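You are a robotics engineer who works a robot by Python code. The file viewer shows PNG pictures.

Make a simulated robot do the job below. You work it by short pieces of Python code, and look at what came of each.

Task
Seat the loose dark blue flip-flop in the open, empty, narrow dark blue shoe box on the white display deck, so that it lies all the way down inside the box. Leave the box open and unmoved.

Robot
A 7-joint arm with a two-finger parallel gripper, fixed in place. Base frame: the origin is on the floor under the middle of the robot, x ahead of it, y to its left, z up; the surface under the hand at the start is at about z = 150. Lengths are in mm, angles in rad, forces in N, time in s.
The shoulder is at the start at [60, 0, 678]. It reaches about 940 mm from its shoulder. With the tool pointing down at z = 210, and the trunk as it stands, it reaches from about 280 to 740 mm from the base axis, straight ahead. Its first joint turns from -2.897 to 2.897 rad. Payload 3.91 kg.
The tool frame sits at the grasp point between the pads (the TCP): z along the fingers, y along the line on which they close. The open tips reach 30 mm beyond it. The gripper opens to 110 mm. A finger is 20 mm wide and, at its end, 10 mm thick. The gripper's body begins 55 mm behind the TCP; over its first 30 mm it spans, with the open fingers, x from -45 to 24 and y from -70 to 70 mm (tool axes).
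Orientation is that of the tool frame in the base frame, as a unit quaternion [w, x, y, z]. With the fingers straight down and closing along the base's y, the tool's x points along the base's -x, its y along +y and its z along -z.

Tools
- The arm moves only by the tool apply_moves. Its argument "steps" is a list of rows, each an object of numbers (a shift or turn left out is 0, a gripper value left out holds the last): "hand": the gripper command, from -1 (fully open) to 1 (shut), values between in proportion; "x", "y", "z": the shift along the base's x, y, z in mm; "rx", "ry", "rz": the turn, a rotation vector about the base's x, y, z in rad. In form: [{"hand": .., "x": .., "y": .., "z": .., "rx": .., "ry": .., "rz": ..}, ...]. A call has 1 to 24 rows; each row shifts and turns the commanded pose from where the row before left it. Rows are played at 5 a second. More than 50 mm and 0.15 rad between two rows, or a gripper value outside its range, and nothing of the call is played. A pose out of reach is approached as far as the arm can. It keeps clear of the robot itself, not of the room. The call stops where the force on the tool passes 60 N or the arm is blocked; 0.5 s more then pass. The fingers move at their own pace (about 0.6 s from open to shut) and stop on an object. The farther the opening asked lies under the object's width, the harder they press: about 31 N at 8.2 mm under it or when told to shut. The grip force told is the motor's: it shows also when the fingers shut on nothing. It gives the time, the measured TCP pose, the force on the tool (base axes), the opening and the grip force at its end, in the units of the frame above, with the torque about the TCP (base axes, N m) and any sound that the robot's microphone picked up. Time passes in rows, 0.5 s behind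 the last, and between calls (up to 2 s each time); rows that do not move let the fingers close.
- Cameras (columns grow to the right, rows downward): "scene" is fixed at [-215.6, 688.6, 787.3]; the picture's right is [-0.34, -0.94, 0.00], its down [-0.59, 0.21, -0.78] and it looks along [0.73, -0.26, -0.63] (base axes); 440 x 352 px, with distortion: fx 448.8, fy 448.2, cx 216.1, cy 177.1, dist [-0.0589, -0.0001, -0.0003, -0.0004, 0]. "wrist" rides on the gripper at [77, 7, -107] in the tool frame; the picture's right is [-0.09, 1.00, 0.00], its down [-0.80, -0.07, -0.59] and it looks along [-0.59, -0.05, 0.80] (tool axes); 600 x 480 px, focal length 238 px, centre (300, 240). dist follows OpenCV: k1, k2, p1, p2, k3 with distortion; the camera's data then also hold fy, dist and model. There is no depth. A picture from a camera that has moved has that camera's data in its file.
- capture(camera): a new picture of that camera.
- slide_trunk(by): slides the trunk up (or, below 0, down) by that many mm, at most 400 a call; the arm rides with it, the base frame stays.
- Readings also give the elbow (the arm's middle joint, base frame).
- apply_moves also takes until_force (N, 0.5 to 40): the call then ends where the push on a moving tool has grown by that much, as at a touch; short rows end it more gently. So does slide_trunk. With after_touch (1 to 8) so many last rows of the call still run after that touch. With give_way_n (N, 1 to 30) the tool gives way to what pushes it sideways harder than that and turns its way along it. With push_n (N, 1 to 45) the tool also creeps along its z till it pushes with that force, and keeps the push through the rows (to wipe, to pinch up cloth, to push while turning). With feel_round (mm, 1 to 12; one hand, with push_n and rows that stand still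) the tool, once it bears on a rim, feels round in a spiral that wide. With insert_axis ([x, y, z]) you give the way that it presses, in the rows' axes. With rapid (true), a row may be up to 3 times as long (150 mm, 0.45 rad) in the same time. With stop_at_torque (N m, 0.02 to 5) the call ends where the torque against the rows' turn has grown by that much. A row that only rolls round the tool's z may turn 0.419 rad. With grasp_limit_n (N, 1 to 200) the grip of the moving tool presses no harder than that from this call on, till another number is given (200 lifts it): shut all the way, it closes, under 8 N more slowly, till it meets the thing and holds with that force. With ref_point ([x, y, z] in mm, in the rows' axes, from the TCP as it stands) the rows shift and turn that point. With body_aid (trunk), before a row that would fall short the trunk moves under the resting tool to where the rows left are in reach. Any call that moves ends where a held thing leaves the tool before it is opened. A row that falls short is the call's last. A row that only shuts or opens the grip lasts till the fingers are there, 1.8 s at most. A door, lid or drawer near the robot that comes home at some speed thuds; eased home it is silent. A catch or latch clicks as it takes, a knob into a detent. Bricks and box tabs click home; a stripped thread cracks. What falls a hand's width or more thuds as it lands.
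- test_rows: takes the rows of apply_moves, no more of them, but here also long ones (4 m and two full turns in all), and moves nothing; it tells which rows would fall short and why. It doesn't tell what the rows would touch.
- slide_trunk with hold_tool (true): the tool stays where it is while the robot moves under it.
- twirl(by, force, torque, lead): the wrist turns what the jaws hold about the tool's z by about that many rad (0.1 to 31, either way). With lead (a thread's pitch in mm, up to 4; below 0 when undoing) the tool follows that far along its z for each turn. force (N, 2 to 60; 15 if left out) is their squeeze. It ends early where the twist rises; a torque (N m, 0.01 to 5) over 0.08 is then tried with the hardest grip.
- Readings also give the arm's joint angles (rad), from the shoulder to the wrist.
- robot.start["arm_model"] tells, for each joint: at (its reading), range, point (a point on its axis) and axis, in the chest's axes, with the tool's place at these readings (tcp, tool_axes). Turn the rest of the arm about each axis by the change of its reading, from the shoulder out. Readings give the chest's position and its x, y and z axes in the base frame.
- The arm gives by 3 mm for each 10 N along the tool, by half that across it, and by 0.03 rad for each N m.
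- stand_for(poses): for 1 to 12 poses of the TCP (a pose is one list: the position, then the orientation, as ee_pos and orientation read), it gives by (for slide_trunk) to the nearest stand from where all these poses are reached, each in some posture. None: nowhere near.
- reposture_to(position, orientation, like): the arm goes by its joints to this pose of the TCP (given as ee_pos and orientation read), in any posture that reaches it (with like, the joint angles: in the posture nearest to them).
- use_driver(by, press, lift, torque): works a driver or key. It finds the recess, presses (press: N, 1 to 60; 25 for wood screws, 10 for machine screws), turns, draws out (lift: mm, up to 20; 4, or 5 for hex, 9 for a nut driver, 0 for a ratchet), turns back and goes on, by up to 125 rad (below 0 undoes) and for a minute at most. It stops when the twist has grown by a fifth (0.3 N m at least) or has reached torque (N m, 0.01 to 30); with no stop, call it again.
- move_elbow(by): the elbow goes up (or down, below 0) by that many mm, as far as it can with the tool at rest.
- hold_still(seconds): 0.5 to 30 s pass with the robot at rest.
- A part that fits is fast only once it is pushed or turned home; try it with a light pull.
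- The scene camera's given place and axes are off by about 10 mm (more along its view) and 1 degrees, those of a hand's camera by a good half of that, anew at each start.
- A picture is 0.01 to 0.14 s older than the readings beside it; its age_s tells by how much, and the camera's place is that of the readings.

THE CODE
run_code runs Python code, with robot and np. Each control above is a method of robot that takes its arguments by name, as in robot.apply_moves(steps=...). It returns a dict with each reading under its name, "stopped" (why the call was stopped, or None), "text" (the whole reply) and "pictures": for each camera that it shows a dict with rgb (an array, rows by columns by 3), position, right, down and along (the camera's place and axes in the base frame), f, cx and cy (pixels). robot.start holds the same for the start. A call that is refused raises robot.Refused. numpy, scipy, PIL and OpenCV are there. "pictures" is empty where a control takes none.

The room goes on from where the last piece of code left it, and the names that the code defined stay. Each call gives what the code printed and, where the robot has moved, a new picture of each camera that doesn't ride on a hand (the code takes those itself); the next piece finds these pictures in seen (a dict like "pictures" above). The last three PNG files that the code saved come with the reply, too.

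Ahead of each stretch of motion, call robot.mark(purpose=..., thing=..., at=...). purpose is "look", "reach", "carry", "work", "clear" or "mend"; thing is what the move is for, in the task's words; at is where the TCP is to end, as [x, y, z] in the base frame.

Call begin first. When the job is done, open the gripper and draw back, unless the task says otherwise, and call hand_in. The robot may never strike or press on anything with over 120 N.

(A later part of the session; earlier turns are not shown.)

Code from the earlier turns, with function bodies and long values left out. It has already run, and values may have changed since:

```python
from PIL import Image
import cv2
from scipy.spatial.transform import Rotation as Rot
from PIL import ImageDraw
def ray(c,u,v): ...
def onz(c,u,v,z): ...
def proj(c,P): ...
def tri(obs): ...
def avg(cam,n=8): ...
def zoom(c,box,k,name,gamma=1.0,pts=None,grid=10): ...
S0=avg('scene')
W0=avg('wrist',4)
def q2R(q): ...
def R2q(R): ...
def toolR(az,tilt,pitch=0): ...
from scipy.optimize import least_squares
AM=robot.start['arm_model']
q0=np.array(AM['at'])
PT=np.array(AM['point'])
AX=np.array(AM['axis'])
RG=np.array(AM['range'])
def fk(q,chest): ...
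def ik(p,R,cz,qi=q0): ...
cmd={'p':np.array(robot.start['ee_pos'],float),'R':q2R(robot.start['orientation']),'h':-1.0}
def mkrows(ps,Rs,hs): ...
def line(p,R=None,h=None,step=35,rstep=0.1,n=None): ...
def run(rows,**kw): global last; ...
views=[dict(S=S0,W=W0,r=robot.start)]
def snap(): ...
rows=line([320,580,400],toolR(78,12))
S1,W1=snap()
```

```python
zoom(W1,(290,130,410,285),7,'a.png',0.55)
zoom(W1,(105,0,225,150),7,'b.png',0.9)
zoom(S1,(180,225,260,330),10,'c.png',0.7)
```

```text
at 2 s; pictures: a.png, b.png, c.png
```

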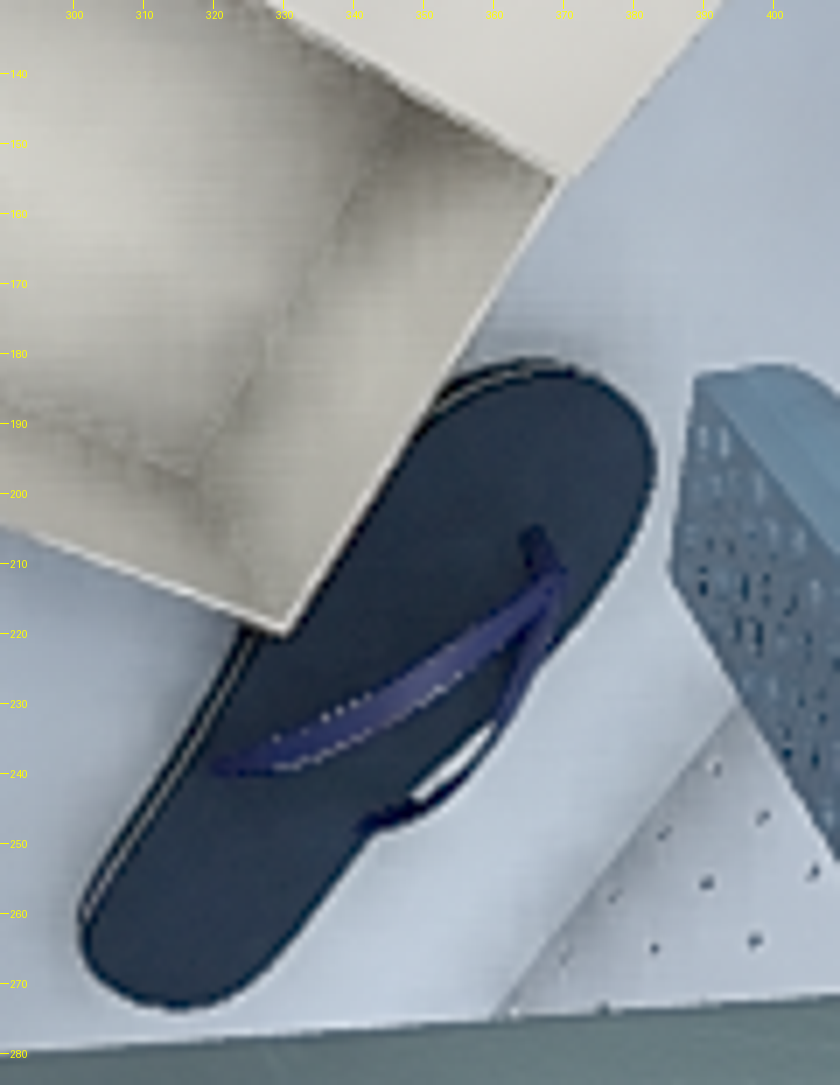

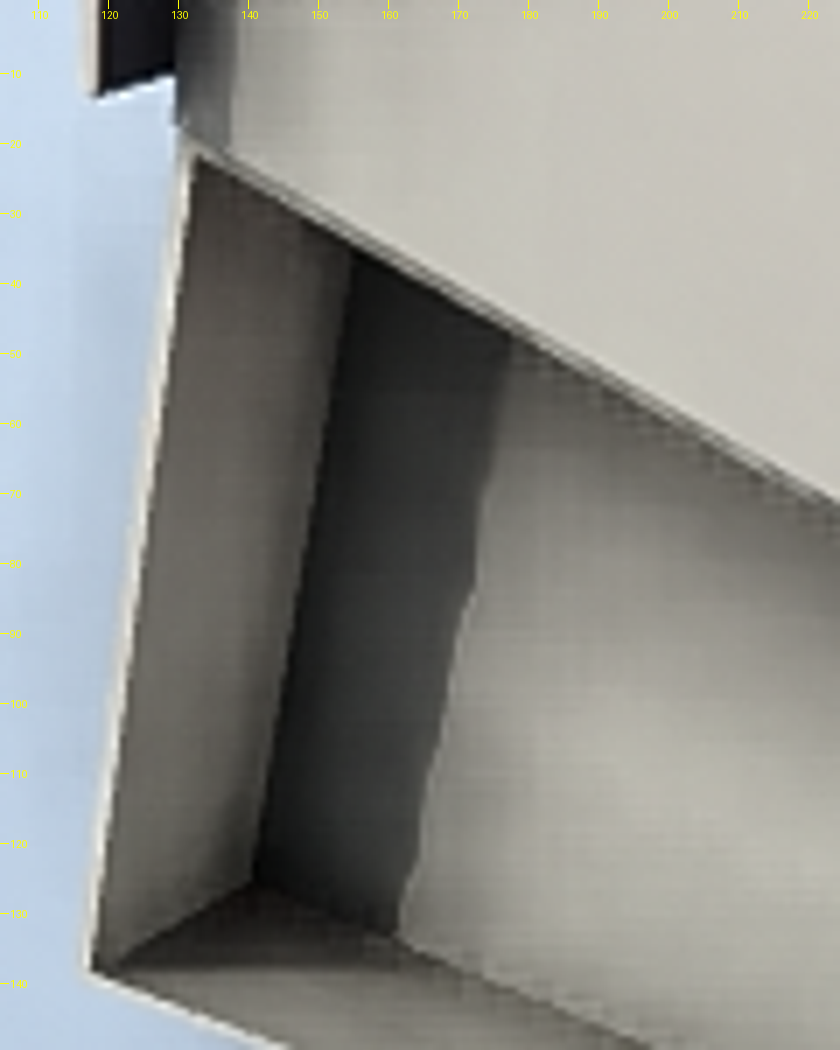

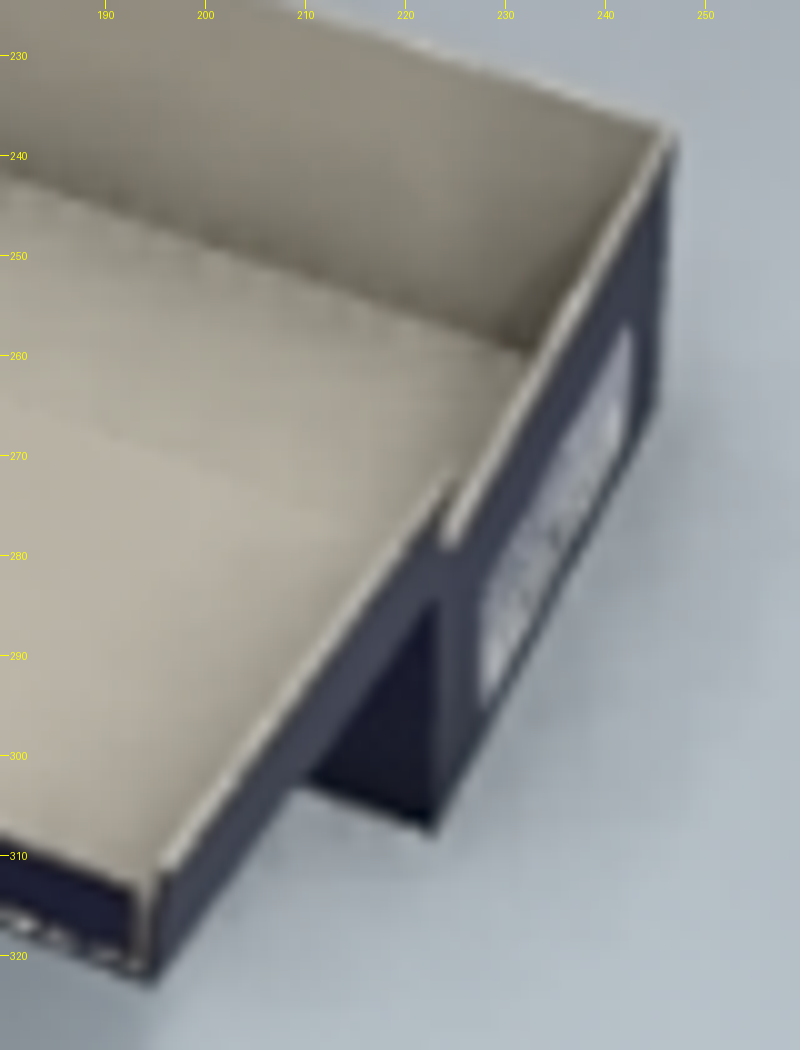

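```python
zoom(S1,(95,85,220,180),10,'a.png',0.7)
zoom(W1,(90,190,230,330),7,'b.png',0.7)
zoom(W1,(370,170,510,310),7,'c.png',0.7)
```

```text
at 2 s; pictures: a.png, b.png, c.png
```

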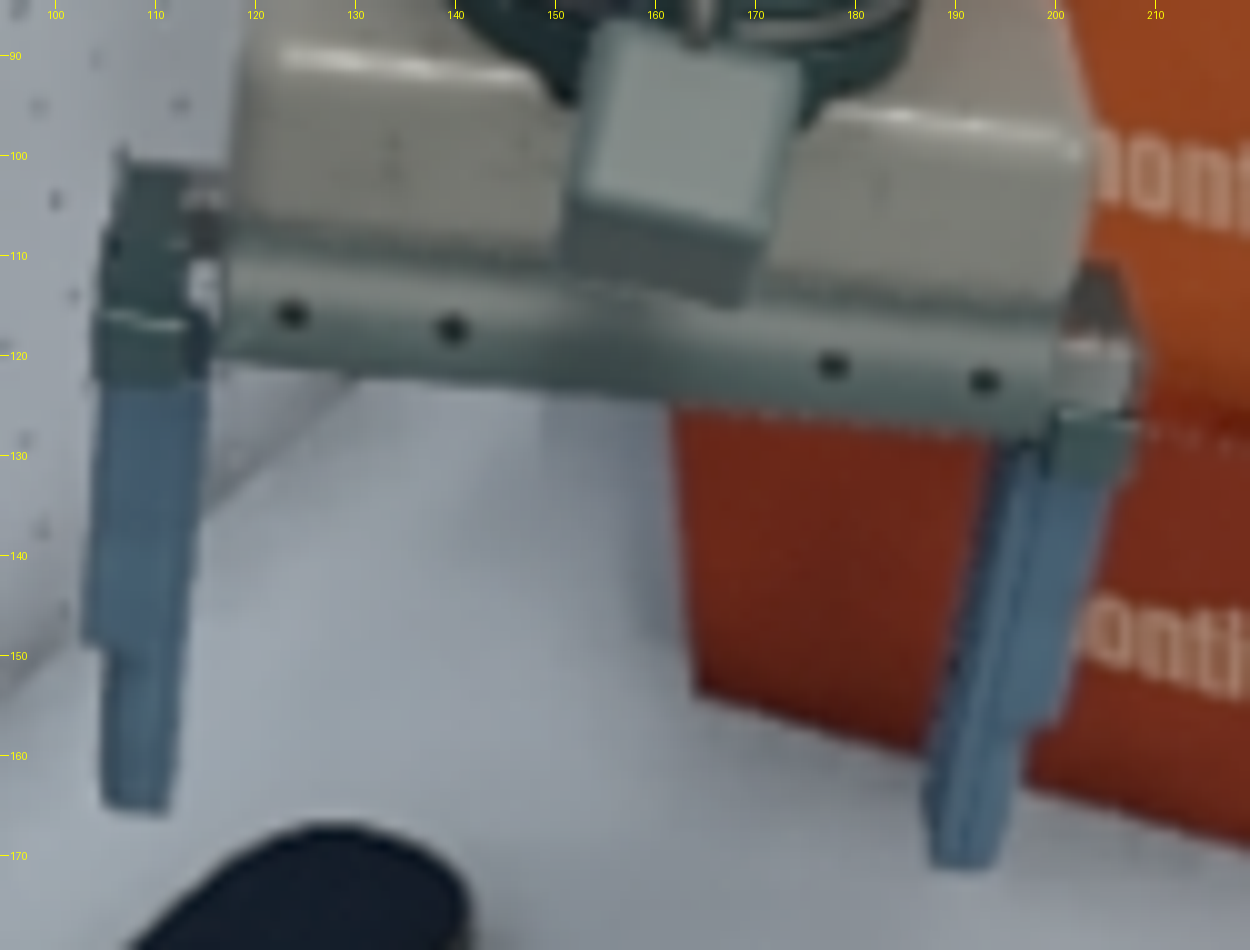

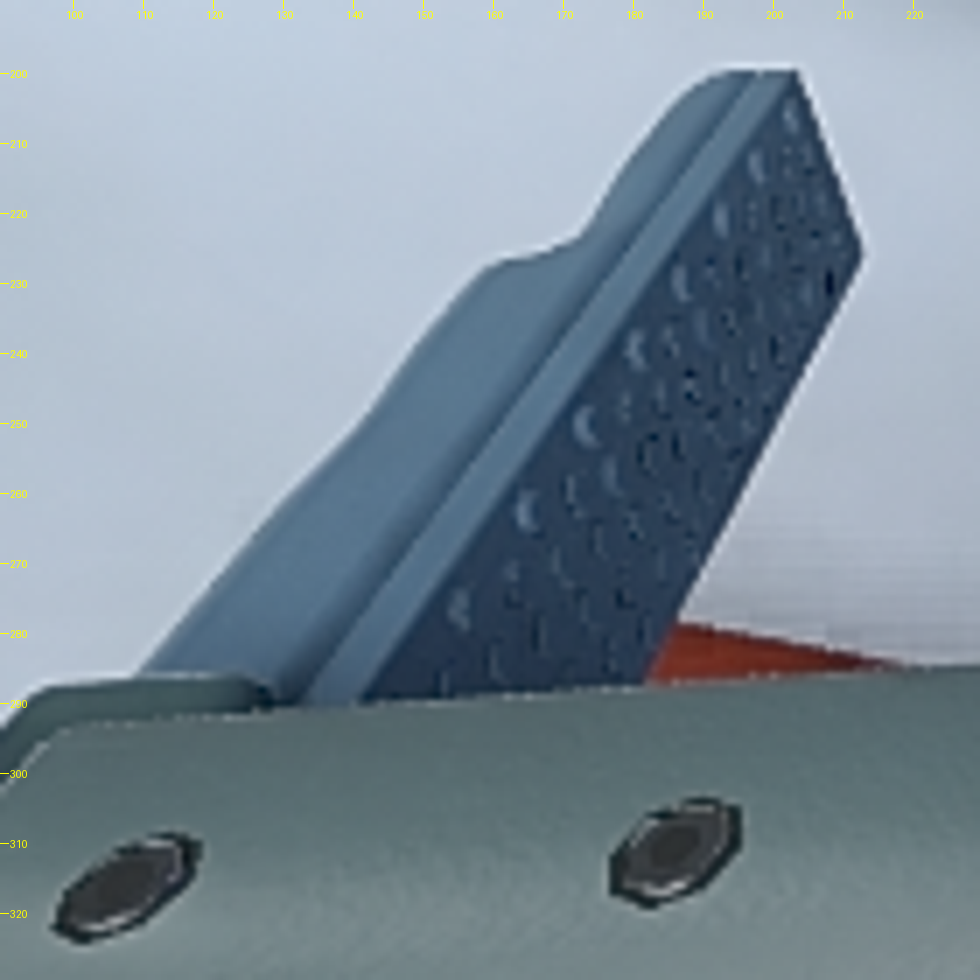

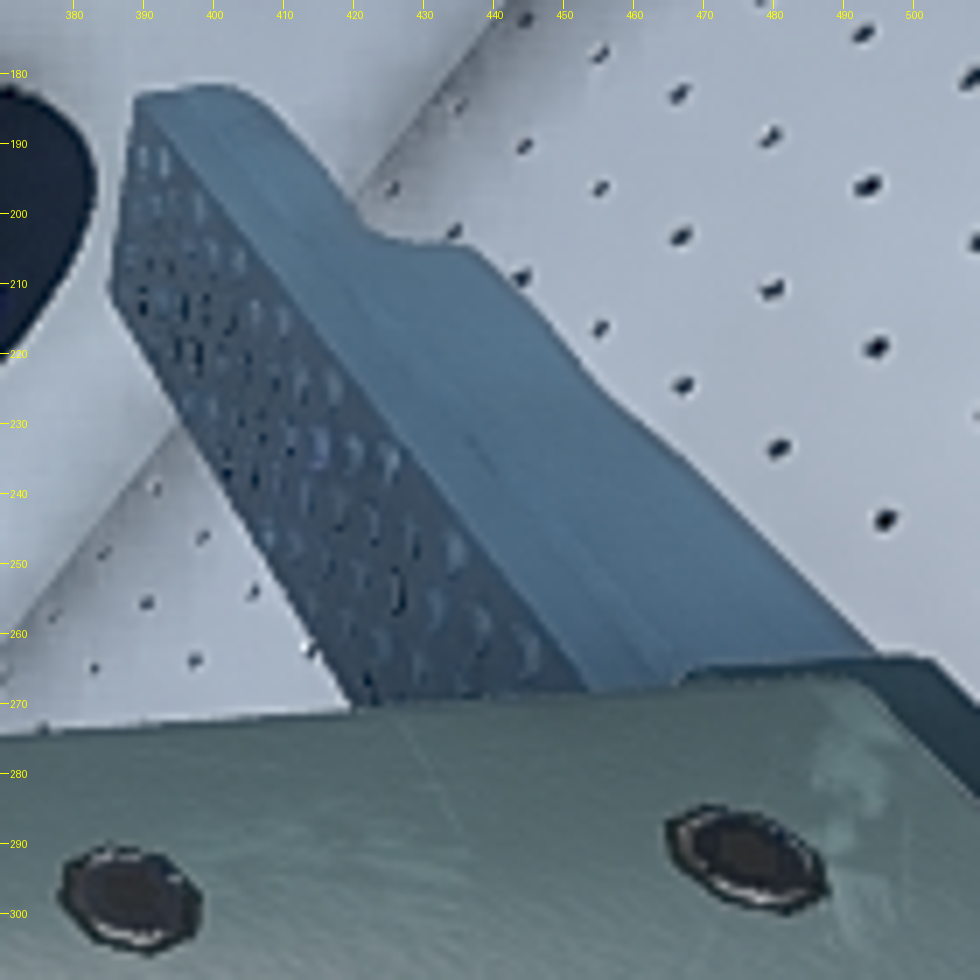

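```python
def pose(v): return np.array(v['r']['ee_pos'],float),q2R(v['r']['orientation'])
def camS(x):
    c=dict(S0);R=Rot.from_rotvec(x[3:6]);c['position']=S0['position']+x[:3]
    for k in('right','down','along'):c[k]=R.apply(S0[k])
    c['cx']-=.5;c['cy']-=.5
    return c
def camW(x,v):
    c=dict(v['W']);p,T=pose(v);R=Rot.from_rotvec(T.apply(x[9:12]));c['position']=c['position']+T.apply(x[6:9])
    for k in('right','down','along'):c[k]=R.apply(c[k])
    c['cx']-=.5;c['cy']-=.5
    return c
def boxpt(x,n):
    cx,cy,yaw,L,Wd,H,z0=x[12:19];b=np.array([np.cos(yaw),np.sin(yaw),0]);a=np.array([b[1],-b[0],0])
    sa,sb=dict(A=(-1,-1),B=(1,-1),C=(1,1),D=(-1,1))[n[-1]];t=2.0 if n[0]=='i' else 0
    return np.array([cx,cy,z0+(H if n[0]=='t' else t)])+a*sa*(Wd/2-t)+b*sb*(L/2-t)
def toolpt(x,n,op):
    sx,sz,y1,y2,tz,tw=x[19:25]
    return np.array(dict(s1=(sx,y1,sz),s2=(sx,y2,sz),s3=(sx,-y2,sz),s4=(sx,-y1,sz),fp=(tw,op/2,tz),fm=(tw,-op/2,tz),gp=(-tw,op/2,tz),gm=(-tw,-op/2,tz))[n])
OB=[('S',0,'botA',222.6,308),('S',0,'botB',245.3,265.3),('S',0,'topA',224.7,279.5),('S',0,'topB',247,237.3),('S',0,'topC',118,194.3),('S',0,'inC',123,222),
('W',0,'botA',316.7,194.6),('W',0,'botB',277,236.5),('W',0,'topA',320,218.5),('W',0,'topB',273.7,263.3),
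('W',1,'topA',130.8,19.5),('W',1,'topB',116,139),('W',1,'topC',330.5,220.5),('W',1,'topD',370,154.7),('W',1,'inB',141,125),('W',1,'inC',317.5,198),
('S',0,'s1',244.5,235.4),('S',0,'s2',263.2,230.2),('S',1,'s1',123.7,115.9),('S',1,'s2',139.7,117.4),('S',1,'s3',177.8,121.1),('S',1,'s4',193,122.6),
('S',1,'fp',111.4,166),('S',1,'fm',187.3,171.2),('S',0,'fp',227.3,286.5),('S',0,'gm',305.5,248),
('W',1,'s1',476,292.2),('W',1,'s2',388,298),('W',1,'s3',186,311.2),('W',1,'s4',107.5,316.3),
('W',1,'fp',388.7,183.3),('W',1,'gp',385,211.5),('W',1,'fm',203.2,199.5),('W',1,'gm',212.8,225.7),
('S',0,'Plid',194.6,323.3),('W',0,'Plid',388.7,166.4),
('S',0,'Ppost',80.3,212.3),('W',1,'Ppost',365.5,206.5),('S',0,'Ptop',80,205),('W',1,'Ptop',368,212.5),
('S',0,'Pnear',122,191.5),('W',1,'Pnear',320.5,239.3),('S',0,'Pfar',103.5,184.5),('W',1,'Pfar',342,247.3)]
def bundle():
    global X,FP
    names=sorted({o[2] for o in OB if o[2][0]=='P'})
    x0=np.r_[np.zeros(12),325,580,.785,280,104,70,150,24,-60,48,26,25,10]
    for n in names: x0=np.r_[x0,tri([(S0 if o[0]=='S' else views[o[1]]['W'],o[3],o[4]) for o in OB if o[2]==n])[0]]
    def f(x):
        r=[]
        for c,i,n,u,v in OB:
            cam=camS(x) if c=='S' else camW(x,views[i])
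            if n[0]=='P':k=25+3*names.index(n);P=x[k:k+3]
            elif n[-1] in 'ABCD':P=boxpt(x,n)
            else:p,T=pose(views[i]);P=p+T.apply(toolpt(x,n,views[i]['r']['opening']))
            r+=list((proj(cam,P)[0]-[u,v])/.6)
        return np.r_[r,x[:3]/10,x[3:6]/.017,x[6:9]/5,x[9:12]/.01,(x[18]-150)/5,(x[23]-29)/3,(x[24]-10)/1]
    s=least_squares(f,x0,loss='soft_l1',x_scale='jac');X=s.x
    FP={n:X[25+3*i:28+3*i] for i,n in enumerate(names)}
    print('S',X[:3],np.degrees(X[3:6]),'W',X[6:9],np.degrees(X[9:12]));print('box',X[12:19],np.degrees(X[14]),'tool',X[19:25]);print(FP)
    print('rms',np.sqrt(np.mean((s.fun[:2*len(OB)]*.6)**2)),[(o[:3],(s.fun[2*i:2*i+2]*.6).round(1)) for i,o in enumerate(OB) if np.abs(s.fun[2*i:2*i+2]).max()>1.7])
bundle()
```

```text
S [ 10.32 -11.42  -8.27] [ 0.03  0.35 -0.92] W [-7.77  0.07  4.05] [-0.36 -0.02  0.1 ]
box [319.24 571.4    0.79 259.35  99.74  70.86 152.96] 45.012885392849114 tool [ 22.49 -66.76  45.6   25.02  25.74   9.47]
{'Pfar': array([554.03, 645.29, 169.13]), 'Plid': array([120.02, 584.34, 251.57]), 'Pnear': array([519.41, 611.95, 167.07]), 'Ppost': array([486.58, 702.79, 167.28]), 'Ptop': array([488.41, 699.66, 183.95])}
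rms 0.4094727682182721 [(('S', 0, 'topA'), array([-1.4,  1.4])), (('S', 0, 'fp'), array([ 1.9, -1.4]))]
at 2 s; pictures: none, as the robot has not moved
```

```python
A_=np.array([1,-1,0])/2**.5;B_=np.array([1,1,0])/2**.5;Z_=np.array([0,0,1.])
M=np.array([A_,B_,Z_])
ab=lambda P:np.asarray(P)@M.T
xy=lambda Q:np.asarray(Q,float)@M
def ortho(c,z,a0,a1,b0,b1,k=4,gamma=.55):
    aa,bb=np.meshgrid(np.arange(a0,a1,1/k),np.arange(b1,b0,-1/k))
    uv=proj(c,xy(np.c_[aa.ravel(),bb.ravel(),np.full(aa.size,z)])).astype(np.float32)
    im=cv2.remap(np.asarray(c['rgb'],np.float32),uv[:,0].reshape(aa.shape),uv[:,1].reshape(aa.shape),cv2.INTER_CUBIC)
    I=Image.fromarray((255*(np.clip(im,0,255)/255)**gamma).astype(np.uint8));D=ImageDraw.Draw(I)
    for a in range(int(np.ceil(a0/20))*20,a1,20):D.line([(a-a0)*k,0,(a-a0)*k,8],fill='yellow');D.text(((a-a0)*k-10,9),str(a),fill='yellow')
    for b in range(int(np.ceil(b0/20))*20,b1,20):D.line([0,(b1-b)*k,8,(b1-b)*k],fill='yellow');D.text((10,(b1-b)*k-5),str(b),fill='yellow')
    return I
def stack(Is,name):
    O=Image.new('RGB',(max(i.width for i in Is),sum(i.height for i in Is)));y=0
    for i in Is:O.paste(i,(0,y));y+=i.height
    O.save(name)
cS=camS(X);cW=camW(X,views[1])
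stack([ortho(c,166,-230,50,770,900) for c in (cS,cW)],'a.png')
print({k:ab(v) for k,v in FP.items()});print({n:ab(boxpt(X,n)) for n in('topA','topB','topC','topD')})
from scipy.interpolate import splprep,splev
def curve(p,n=200):
    t,_=splprep(np.array(p).T,s=0,k=2);return np.array(splev(np.linspace(0,1,n),t)).T
nearS=[(80,205),(86,200.5),(93,196.5),(100,193.3),(108,191),(115,190.5),(122,191.5)]
nearW=[(368,212.5),(360,219.5),(350,226.5),(340,233),(330,237.5),(320.5,239.3)]
farS=[(80,205),(83.5,198),(87,191.8),(92,186.3),(98,183.8),(103.5,184.5)]
farW=[(368,212.5),(365.5,222),(361,232),(356,240),(349,245),(342,247.3)]
for a,b in((nearS,nearW),(farS,farW)):
    cb=curve(b)
    for u in curve(a,9):
        rs=[tri([(cS,*u),(cW,*w)]) for w in cb];i=np.argmin([r[1][0] for r in rs]);print(ab(rs[i][0]),i,round(rs[i][1][0],2))
    print()
```

```text
{'Pfar': array([-64.53, 848.05, 169.13]), 'Plid': array([-328.32,  498.06,  251.57]), 'Pnear': array([-65.43, 799.99, 167.07]), 'Ppost': array([-152.89,  841.01,  167.28]), 'Ptop': array([-149.38,  840.09,  183.95])}
{'topA': array([-228.14,  500.09,  223.81]), 'topB': array([-128.4 ,  500.11,  223.81]), 'topC': array([-128.46,  759.46,  223.81]), 'topD': array([-228.2 ,  759.44,  223.81])}
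[-149.39  840.1   183.99] 0 0.27
[-146.57  829.01  195.39] 14 0.01
[-138.08  823.14  198.57] 37 0.01
[-129.94  816.59  201.4 ] 60 0.04
[-120.38  811.08  201.87] 85 0.05
[-106.85  808.79  196.66] 114 0.04
[-92.31 806.91 188.52] 143 0.04
[-78.29 804.22 178.55] 171 0.08
[-66.87 799.69 168.71] 196 0.01

[-147.12  842.76  181.29] 4 0.01
[-142.59  839.82  188.91] 21 0.02
[-135.07  839.91  192.87] 43 0.0
[-118.93  848.54  186.73] 77 0.0
[-97.36 861.38 174.59] 115 0.0
[-116.17  832.76  207.88] 103 0.0
[-88.88 848.03 187.3 ] 149 0.0
[-77.44 847.09 181.27] 174 0.01
[-64.49 848.07 169.05] 199 0.25
at 2 s; pictures: a.png
```

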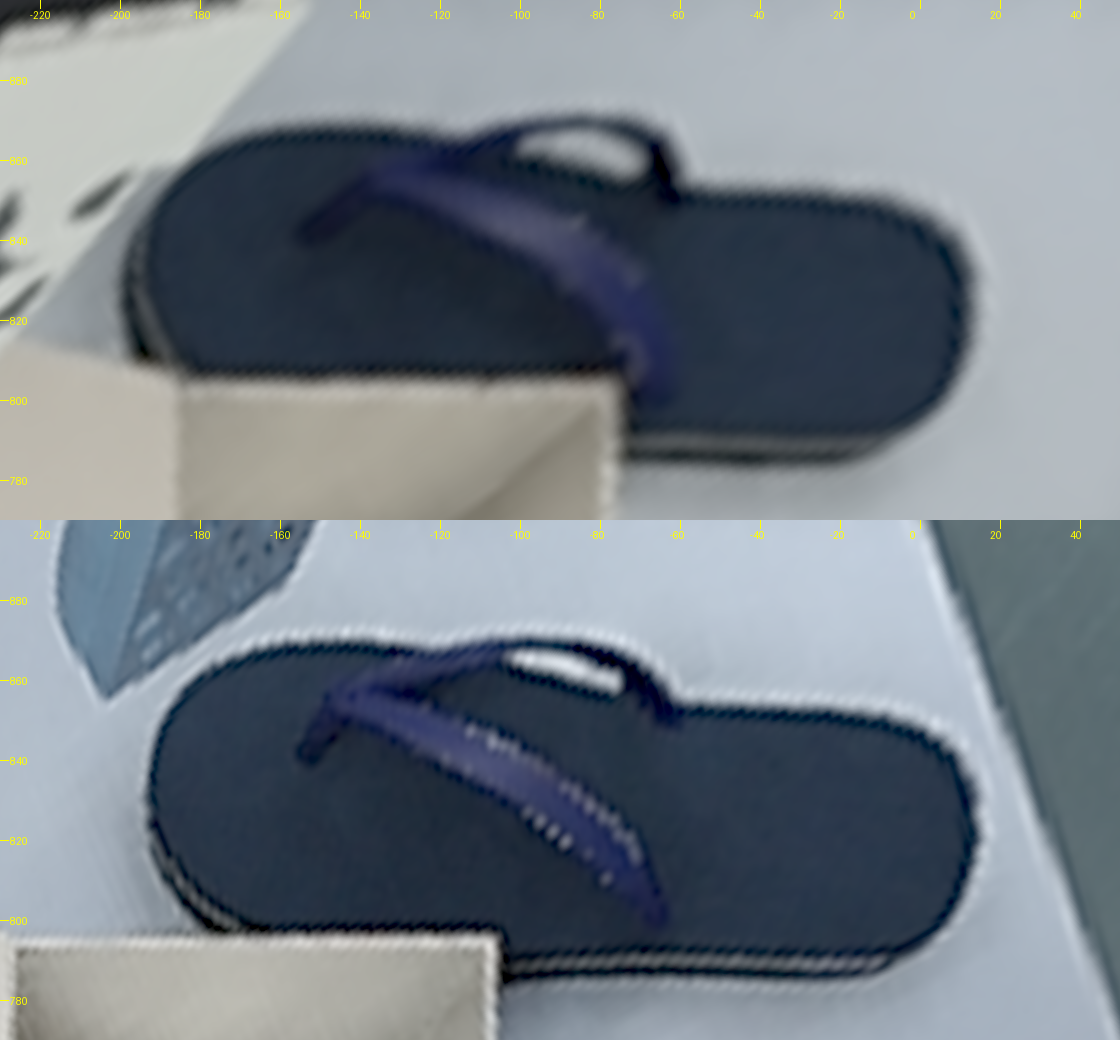

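```python
G=xy([-100,847,190])
for tilt in (30,33,36,40):
    R=toolR(50,tilt,10);z=R.as_matrix()[:,2];p=G-20*z+[0,0,123]
    rows=mkrows([p-70*z,p],[R,R],[.67,.67])
    print(tilt,ab(z),ab(p),np.linalg.norm(p-205*z-[60,0,678]),robot.test_rows(steps=rows)['text'],ik(p,R,678,np.array(last['joint angles']))[0])
```

```text
30 [-0.22  0.48 -0.85] [-95.68 837.49 330.06] 724.8667309712406 every row is in reach [-0.85  1.57  0.28  0.52 -0.11  0.54  1.51]
33 [-0.22  0.52 -0.83] [-95.61 836.62 329.52] 716.7671613096743 every row is in reach [-0.83  1.53  0.28  0.64 -0.12  0.42  1.5 ]
36 [-0.22  0.56 -0.8 ] [-95.53 835.77 328.93] 709.2170635460302 every row is in reach [-0.82  1.5   0.29  0.73 -0.13  0.31  1.51]
40 [-0.23  0.62 -0.75] [-95.44 834.69 328.09] 700.0717084871964 every row is in reach [-0.81  1.48  0.29  0.82 -0.16  0.18  1.51]
at 2 s; pictures: scene
```

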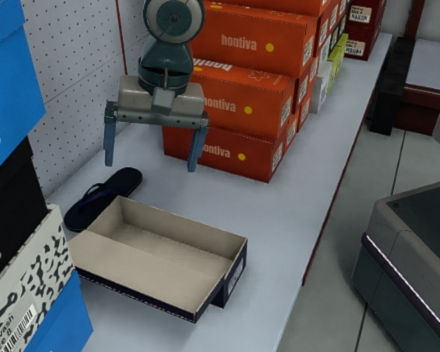

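```python
print('orange',ab(onz(cS,164,154,152)),ab(onz(cS,268,182,152)),'wall',ab(onz(cS,132,121,152)))
R=toolR(50,34,10);z=R.as_matrix()[:,2]
robot.mark(purpose='reach',thing='dark blue flip-flop',at=[float(v) for v in G-20*z])
run(line(G-95*z+[0,0,123],R,0.6))
S2,W2=snap()
zoom(W2,(0,0,600,480),2,'b.png',0.8,grid=50)
zoom(W2,(200,30,360,240),5,'c.png',0.55)
```

```text
orange [103.46 797.86 152.  ] [107.84 540.33 152.  ] wall [196.06 946.67 152.  ]
time_s: 4.4
ee_pos: [506.9, 620.8, 390.4]
orientation: [0.02, 0.303, 0.903, 0.303]
wrist_force: [0.6, -0.2, 0.0]
moment: [-0.03, 0.02, 0.02]
opening: 22.2
grip_force: 0.0
joint angles: [-0.768, 1.243, 0.269, 1.105, -0.117, 0.225, 1.532]
elbow: [317.7, 267.0, 766.5]
joints allow a turn about the tool's z of: [2.269, -5.236]
trunk travel left (down, up): [-123.0, 487.0]
chest position: [0.1, 0.6, 678.2]
chest axes: [[1.0, -0.0001, 0.0], [0.0001, 1.0, -0.0003], [0.0, 0.0003, 1.0]]
at 4 s; pictures: scene, b.png, c.png
```

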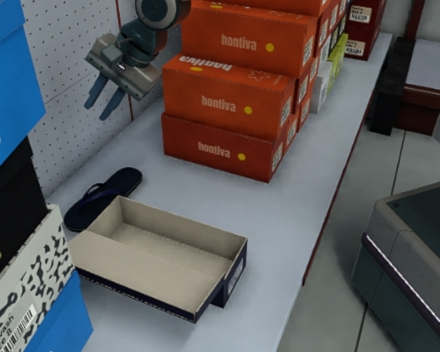

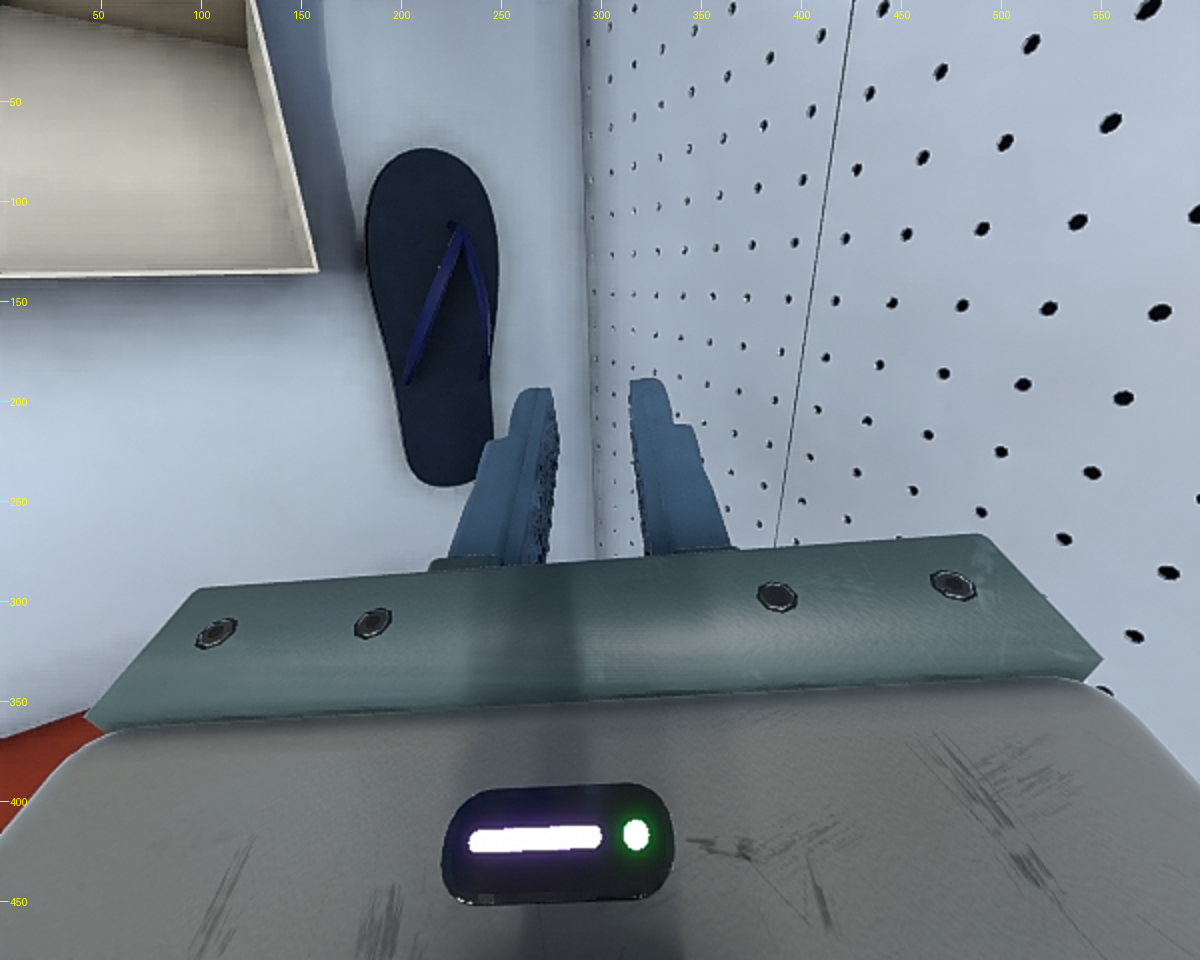

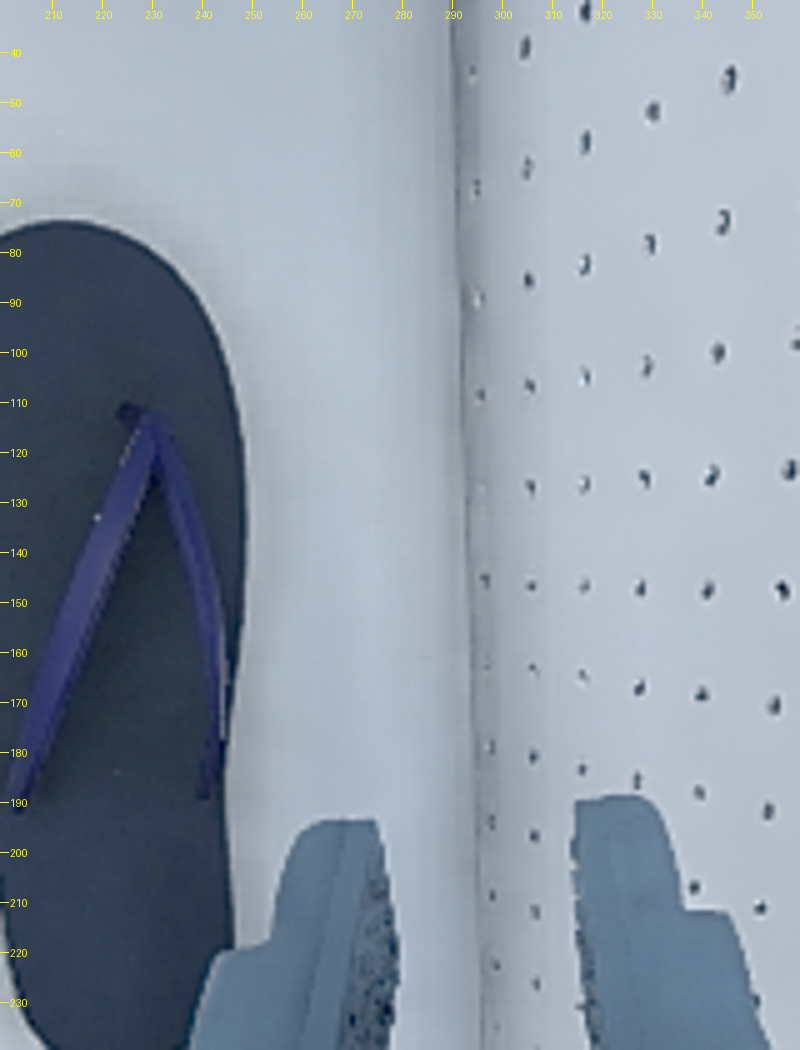

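```python
last=r=robot.slide_trunk(by=-120);print(r['text'])
cmd.update(p=np.array(r['ee_pos'],float),R=q2R(r['orientation']))
S3,W3=snap()
zoom(W3,(0,0,600,480),2,'a.png',0.8,grid=50)
zoom(W3,(220,60,340,240),6,'b.png',0.5)
zoom(W2,(140,65,260,205),7,'c.png',0.5)
```

```text
time_s: 6.5
ee_pos: [507.7, 621.6, 271.3]
orientation: [0.021, 0.303, 0.903, 0.303]
wrist_force: [0.1, 0.5, -1.1]
moment: [0.01, -0.01, -0.02]
opening: 22.2
grip_force: 0.0
joint angles: [-0.761, 1.241, 0.281, 1.107, -0.159, 0.227, 1.566]
elbow: [320.8, 265.7, 647.7]
trunk travel left (down, up): [-3.0, 607.0]
chest position: [0.9, -0.1, 557.2]
chest axes: [[1.0, 0.0, -0.0001], [0.0, 1.0, -0.0003], [0.0001, 0.0003, 1.0]]
at 7 s; pictures: scene, a.png, b.png, c.png
```

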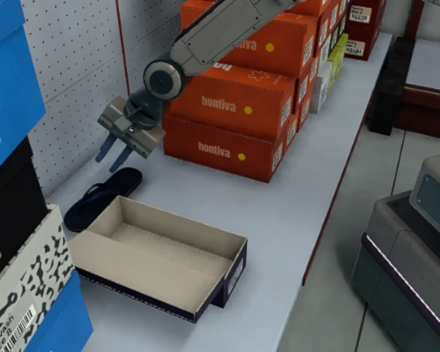

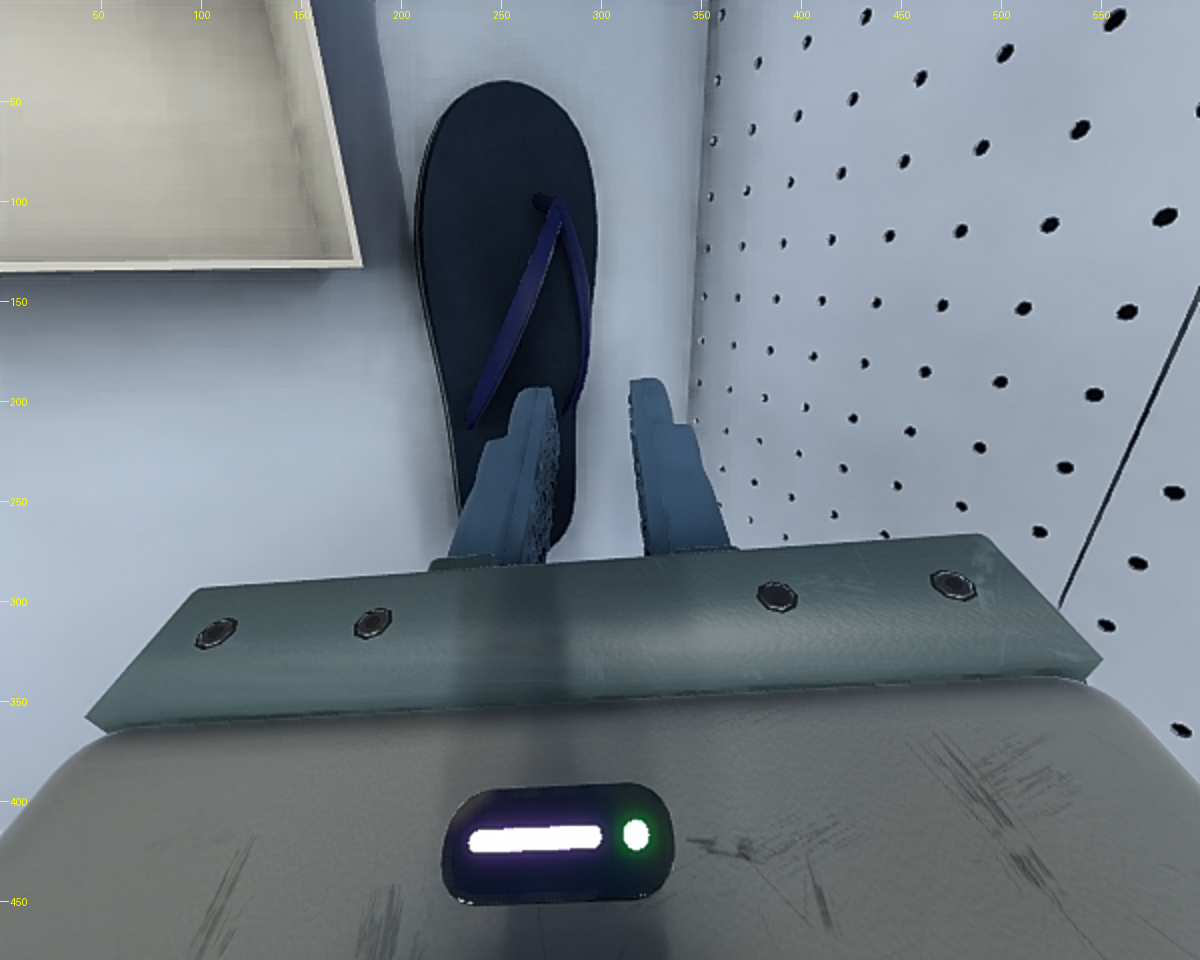

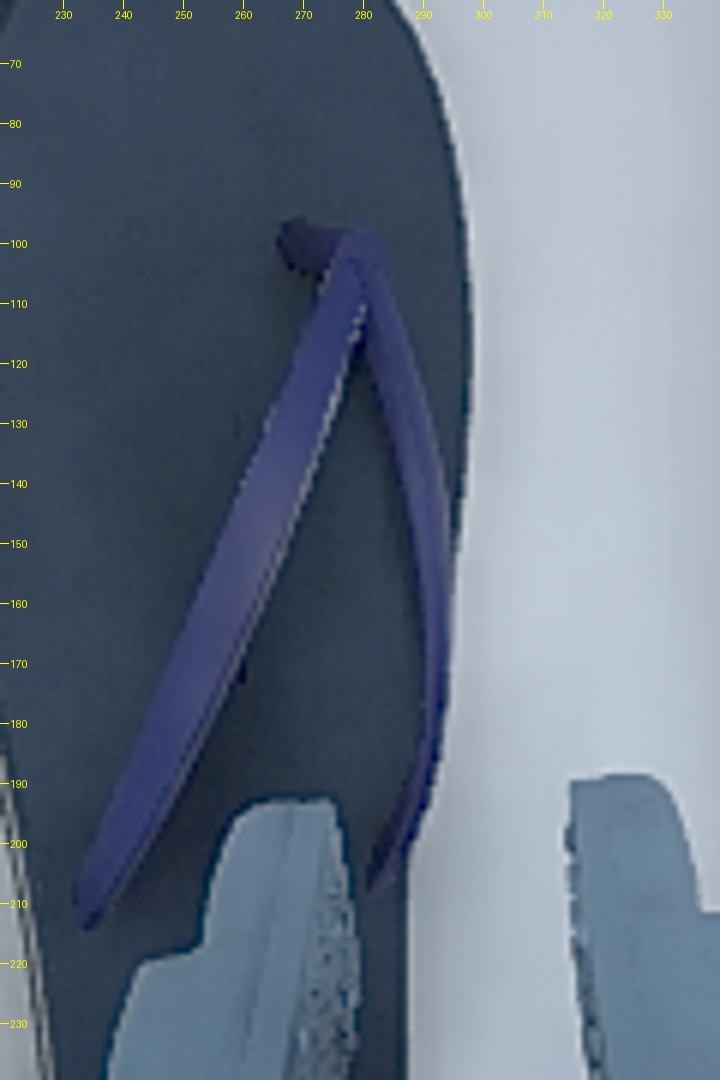

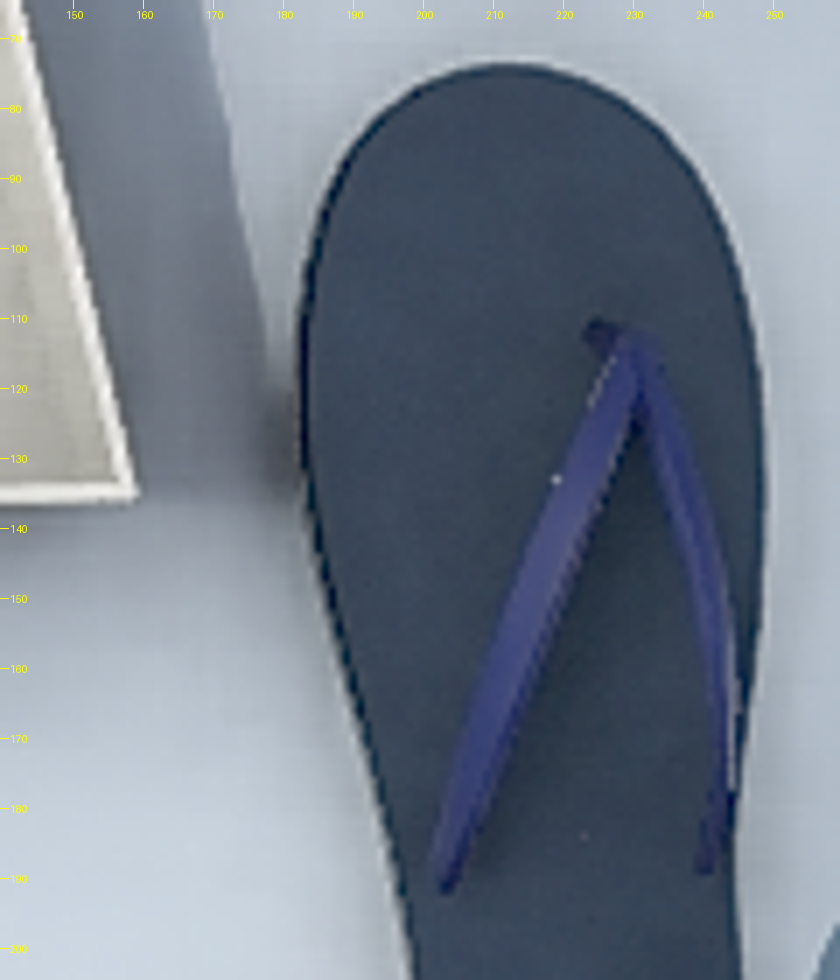

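```python
OB+=[('W',2,'topC',159.3,135.7),('W',3,'topC',180.8,133.3),('W',2,'Ppost',225,112.3),('W',2,'Ptop',230,114.3),('W',2,'Pnear',203,190.5),('W',2,'Pfar',240,188),
('W',3,'Ppost',269,100),('W',3,'Ptop',279.5,101.5),('W',3,'Pnear',234.3,212),('W',3,'Pfar',282.3,206.3),('W',3,'fp',314.4,189.6),('W',3,'fm',275,193)]
bundle()
cS=camS(X);cs=[camW(X,v) for v in views]
print({k:ab(v) for k,v in FP.items()});print({n:ab(boxpt(X,n)) for n in('topA','topB','topC','topD')})
near2=[(229,117),(225,126),(220.5,138),(216,150),(211.7,162),(207.5,175),(204,187)]
far2=[(232,119),(235.5,130),(239,141),(241.5,152),(243,164),(243,175),(241,185)]
near3=[(277.7,106),(273,120),(267,135),(261,150),(255,165),(248.5,180),(241.5,195),(236,207)]
far3=[(282,108),(285,120),(289,135),(291.3,150),(292.3,165),(292,180),(289.5,192),(285,202)]
def bez(Cp,n=150):
    t=np.linspace(0,1,n)[:,None];return (1-t)**3*Cp[0]+3*t*(1-t)**2*Cp[1]+3*t*t*(1-t)*Cp[2]+t**3*Cp[3]
def pd(poly,p):
    a=poly[:-1];d=poly[1:]-a;t=np.clip(((p-a)*d).sum(1)/(d*d).sum(1),0,1);e=p-a-t[:,None]*d;n=np.linalg.norm(e,axis=1);i=n.argmin();return n[i]*np.sign(d[i,0]*e[i,1]-d[i,1]*e[i,0])
ST={}
for nm,end,obs in(('near','Pnear',[nearS,nearW,near2,near3]),('far','Pfar',[farS,farW,far2,far3])):
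    a,b=FP['Ptop'],FP[end];x0=np.array([a,a+(b-a)/3+[0,0,15],a+(b-a)*2/3+[0,0,15],b]).ravel()
    def f(x):
        P=bez(x.reshape(4,3));r=[]
        for c,o in zip([cS]+cs[1:],obs):
            uv=proj(c,P);r+=[pd(uv,np.array(p)) for p in o]
        return np.r_[r,(x-x0)*np.repeat([1,.03,.03,1],3)]
    s=least_squares(f,x0);ST[nm]=bez(s.x.reshape(4,3));print(nm,np.std(s.fun))
    print(np.c_[ab(ST[nm][::12]),proj(cs[3],ST[nm][::12])])
stack([ortho(c,165,-230,50,770,890) for c in (cs[2],cs[3])],'a.png')
```

```text
S [ 11.65 -10.36  -4.91] [ 0.05  0.5  -1.1 ] W [-8.58  0.19  2.  ] [-0.36  0.2   0.22]
box [318.63 570.88   0.78 259.06  99.68  71.1  154.58] 44.920699925282115 tool [ 21.88 -68.66  45.57  25.    23.97   9.71]
{'Pfar': array([555.96, 643.33, 168.03]), 'Plid': array([120.24, 584.36, 252.99]), 'Pnear': array([518.91, 610.49, 168.34]), 'Ppost': array([484.52, 701.92, 170.87]), 'Ptop': array([486.77, 699.7 , 187.88])}
rms 0.5240162101373946 [(('S', 0, 'topA'), array([-1.3,  1.5])), (('S', 0, 'fp'), array([ 2.1, -1. ])), (('W', 1, 'fp'), array([ 0.2, -1.2])), (('W', 1, 'Ptop'), array([1.1, 0.2])), (('W', 3, 'fp'), array([-2.1,  1. ]))]
{'Pfar': array([-61.79, 848.03, 168.03]), 'Plid': array([-328.18,  498.23,  252.99]), 'Pnear': array([-64.76, 798.61, 168.34]), 'Ppost': array([-153.72,  838.94,  170.87]), 'Ptop': array([-150.56,  838.96,  187.88])}
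{'topA': array([-228.38,  499.52,  225.68]), 'topB': array([-128.7 ,  499.38,  225.68]), 'topC': array([-128.35,  758.44,  225.68]), 'topD': array([-228.02,  758.58,  225.68])}
near 0.2753082516330933
[[-150.48  838.93  187.64  278.78  102.33]
 [-143.44  834.11  190.37  275.47  112.03]
 [-136.5   829.43  192.62  271.99  121.82]
 [-129.63  824.94  194.32  268.34  131.65]
 [-122.82  820.67  195.39  264.55  141.49]
 [-116.05  816.65  195.74  260.66  151.26]
 [-109.3   812.93  195.31  256.71  160.87]
 [-102.54  809.54  193.99  252.76  170.22]
 [ -95.75  806.51  191.73  248.88  179.21]
 [ -88.91  803.89  188.42  245.11  187.72]
 [ -82.01  801.71  184.    241.53  195.65]
 [ -75.01  800.    178.38  238.18  202.92]
 [ -67.91  798.81  171.49  235.13  209.45]]
far 0.35634065324169495
[[-150.52  838.86  187.82  278.8   102.24]
 [-144.28  839.84  190.49  282.    111.05]
 [-137.59  840.92  192.57  284.92  120.46]
 [-130.54  842.05  194.02  287.47  130.25]
 [-123.22  843.2   194.79  289.54  140.19]
 [-115.69  844.32  194.83  291.07  150.06]
 [-108.06  845.37  194.1   292.01  159.68]
 [-100.4   846.32  192.55  292.29  168.87]
 [ -92.79  847.12  190.13  291.91  177.49]
 [ -85.32  847.73  186.8   290.83  185.41]
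 [ -78.06  848.12  182.51  289.07  192.54]
 [ -71.11  848.24  177.22  286.62  198.81]
 [ -64.55  848.06  170.88  283.49  204.16]]
at 7 s; pictures: a.png
```

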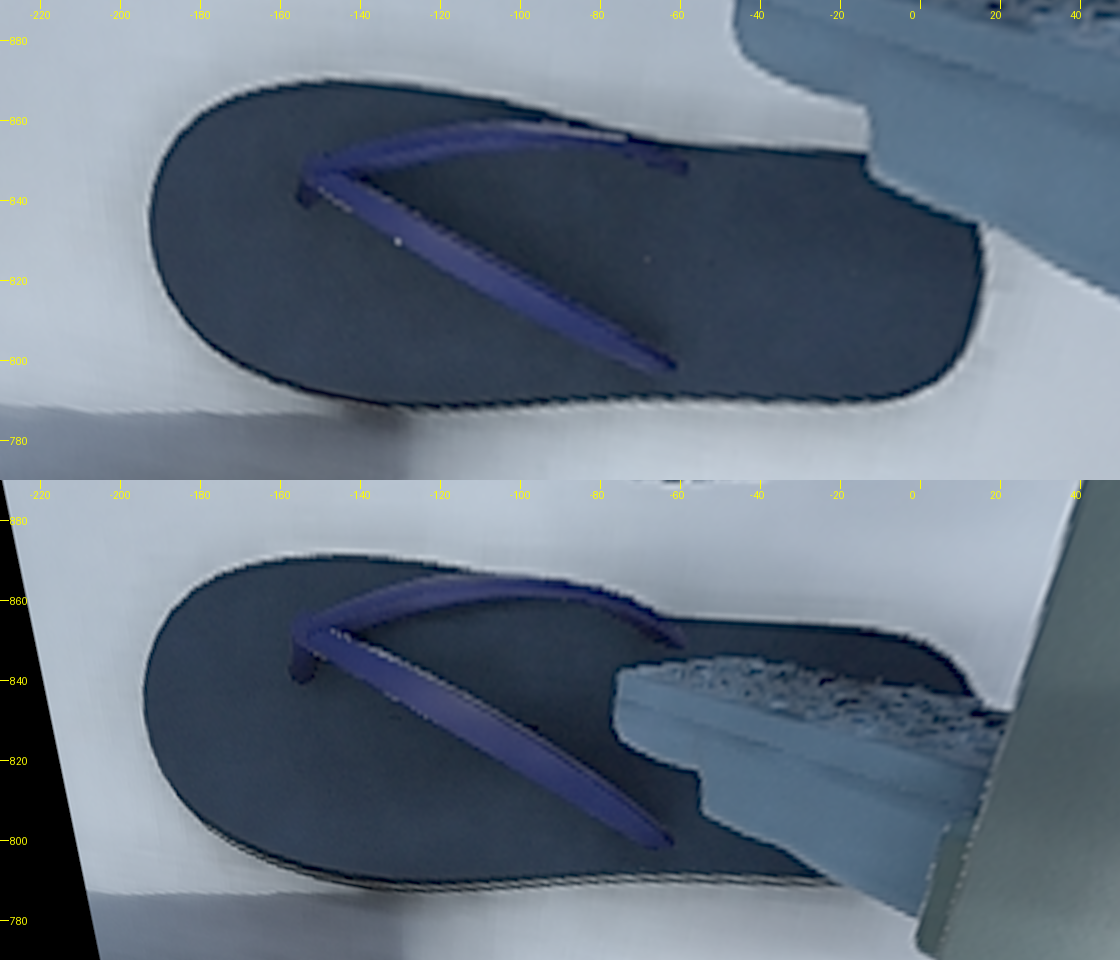

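```python
G=xy([-94,847,190.5]);RG_=toolR(50,34,10);Tm=RG_.as_matrix();z=Tm[:,2]
PG=G-17*z+0.5*Tm[:,1]
print('corner C in tool',(boxpt(X,'topC')-PG)@Tm)
for nm in ST: print(nm,((ST[nm]-PG)@Tm)[60:130:8])
run(line(PG-24*z,RG_,1-2*16/110,step=16))
S4,W4=snap()
c=camW(X,views[4])
zoom(W4,(170,60,370,290),5,'b.png',0.5,pts=proj(c,np.r_[ST['far'][::12],ST['near'][::12]]))
zoom(S4,(50,110,190,240),8,'c.png',0.55)
```

```text
corner C in tool [ 54.64 -51.48 -51.38]
near [[ 27.74 -21.04   1.4 ]
 [ 23.79 -23.55  -0.77]
 [ 19.76 -26.16  -2.57]
 [ 15.64 -28.87  -3.95]
 [ 11.42 -31.68  -4.91]
 [  7.08 -34.6   -5.41]
 [  2.62 -37.63  -5.43]
 [ -1.98 -40.78  -4.94]
 [ -6.72 -44.06  -3.94]]
far [[ 22.21   1.27  16.82]
 [ 17.08   1.27  16.41]
 [ 11.89   1.03  16.25]
 [  6.64   0.54  16.37]
 [  1.38  -0.21  16.78]
 [ -3.88  -1.25  17.48]
 [ -9.11  -2.59  18.49]
 [-14.29  -4.24  19.81]
 [-19.39  -6.23  21.46]]
time_s: 7.9
ee_pos: [521.8, 644.6, 223.7]
orientation: [0.02, 0.303, 0.903, 0.303]
wrist_force: [-0.1, 0.4, 0.7]
moment: [0.01, 0.01, 0.02]
opening: 16.1
grip_force: 0.1
joint angles: [-0.792, 1.429, 0.295, 0.833, -0.155, 0.312, 1.529]
elbow: [321.3, 281.7, 575.3]
joints allow a turn about the tool's z of: [2.094, -5.061]
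trunk travel left (down, up): [-3.0, 607.0]
chest position: [0.8, -0.1, 557.2]
chest axes: [[1.0, 0.0, -0.0001], [0.0, 1.0, -0.0003], [0.0001, 0.0003, 1.0]]
at 8 s; pictures: scene, b.png, c.png
```

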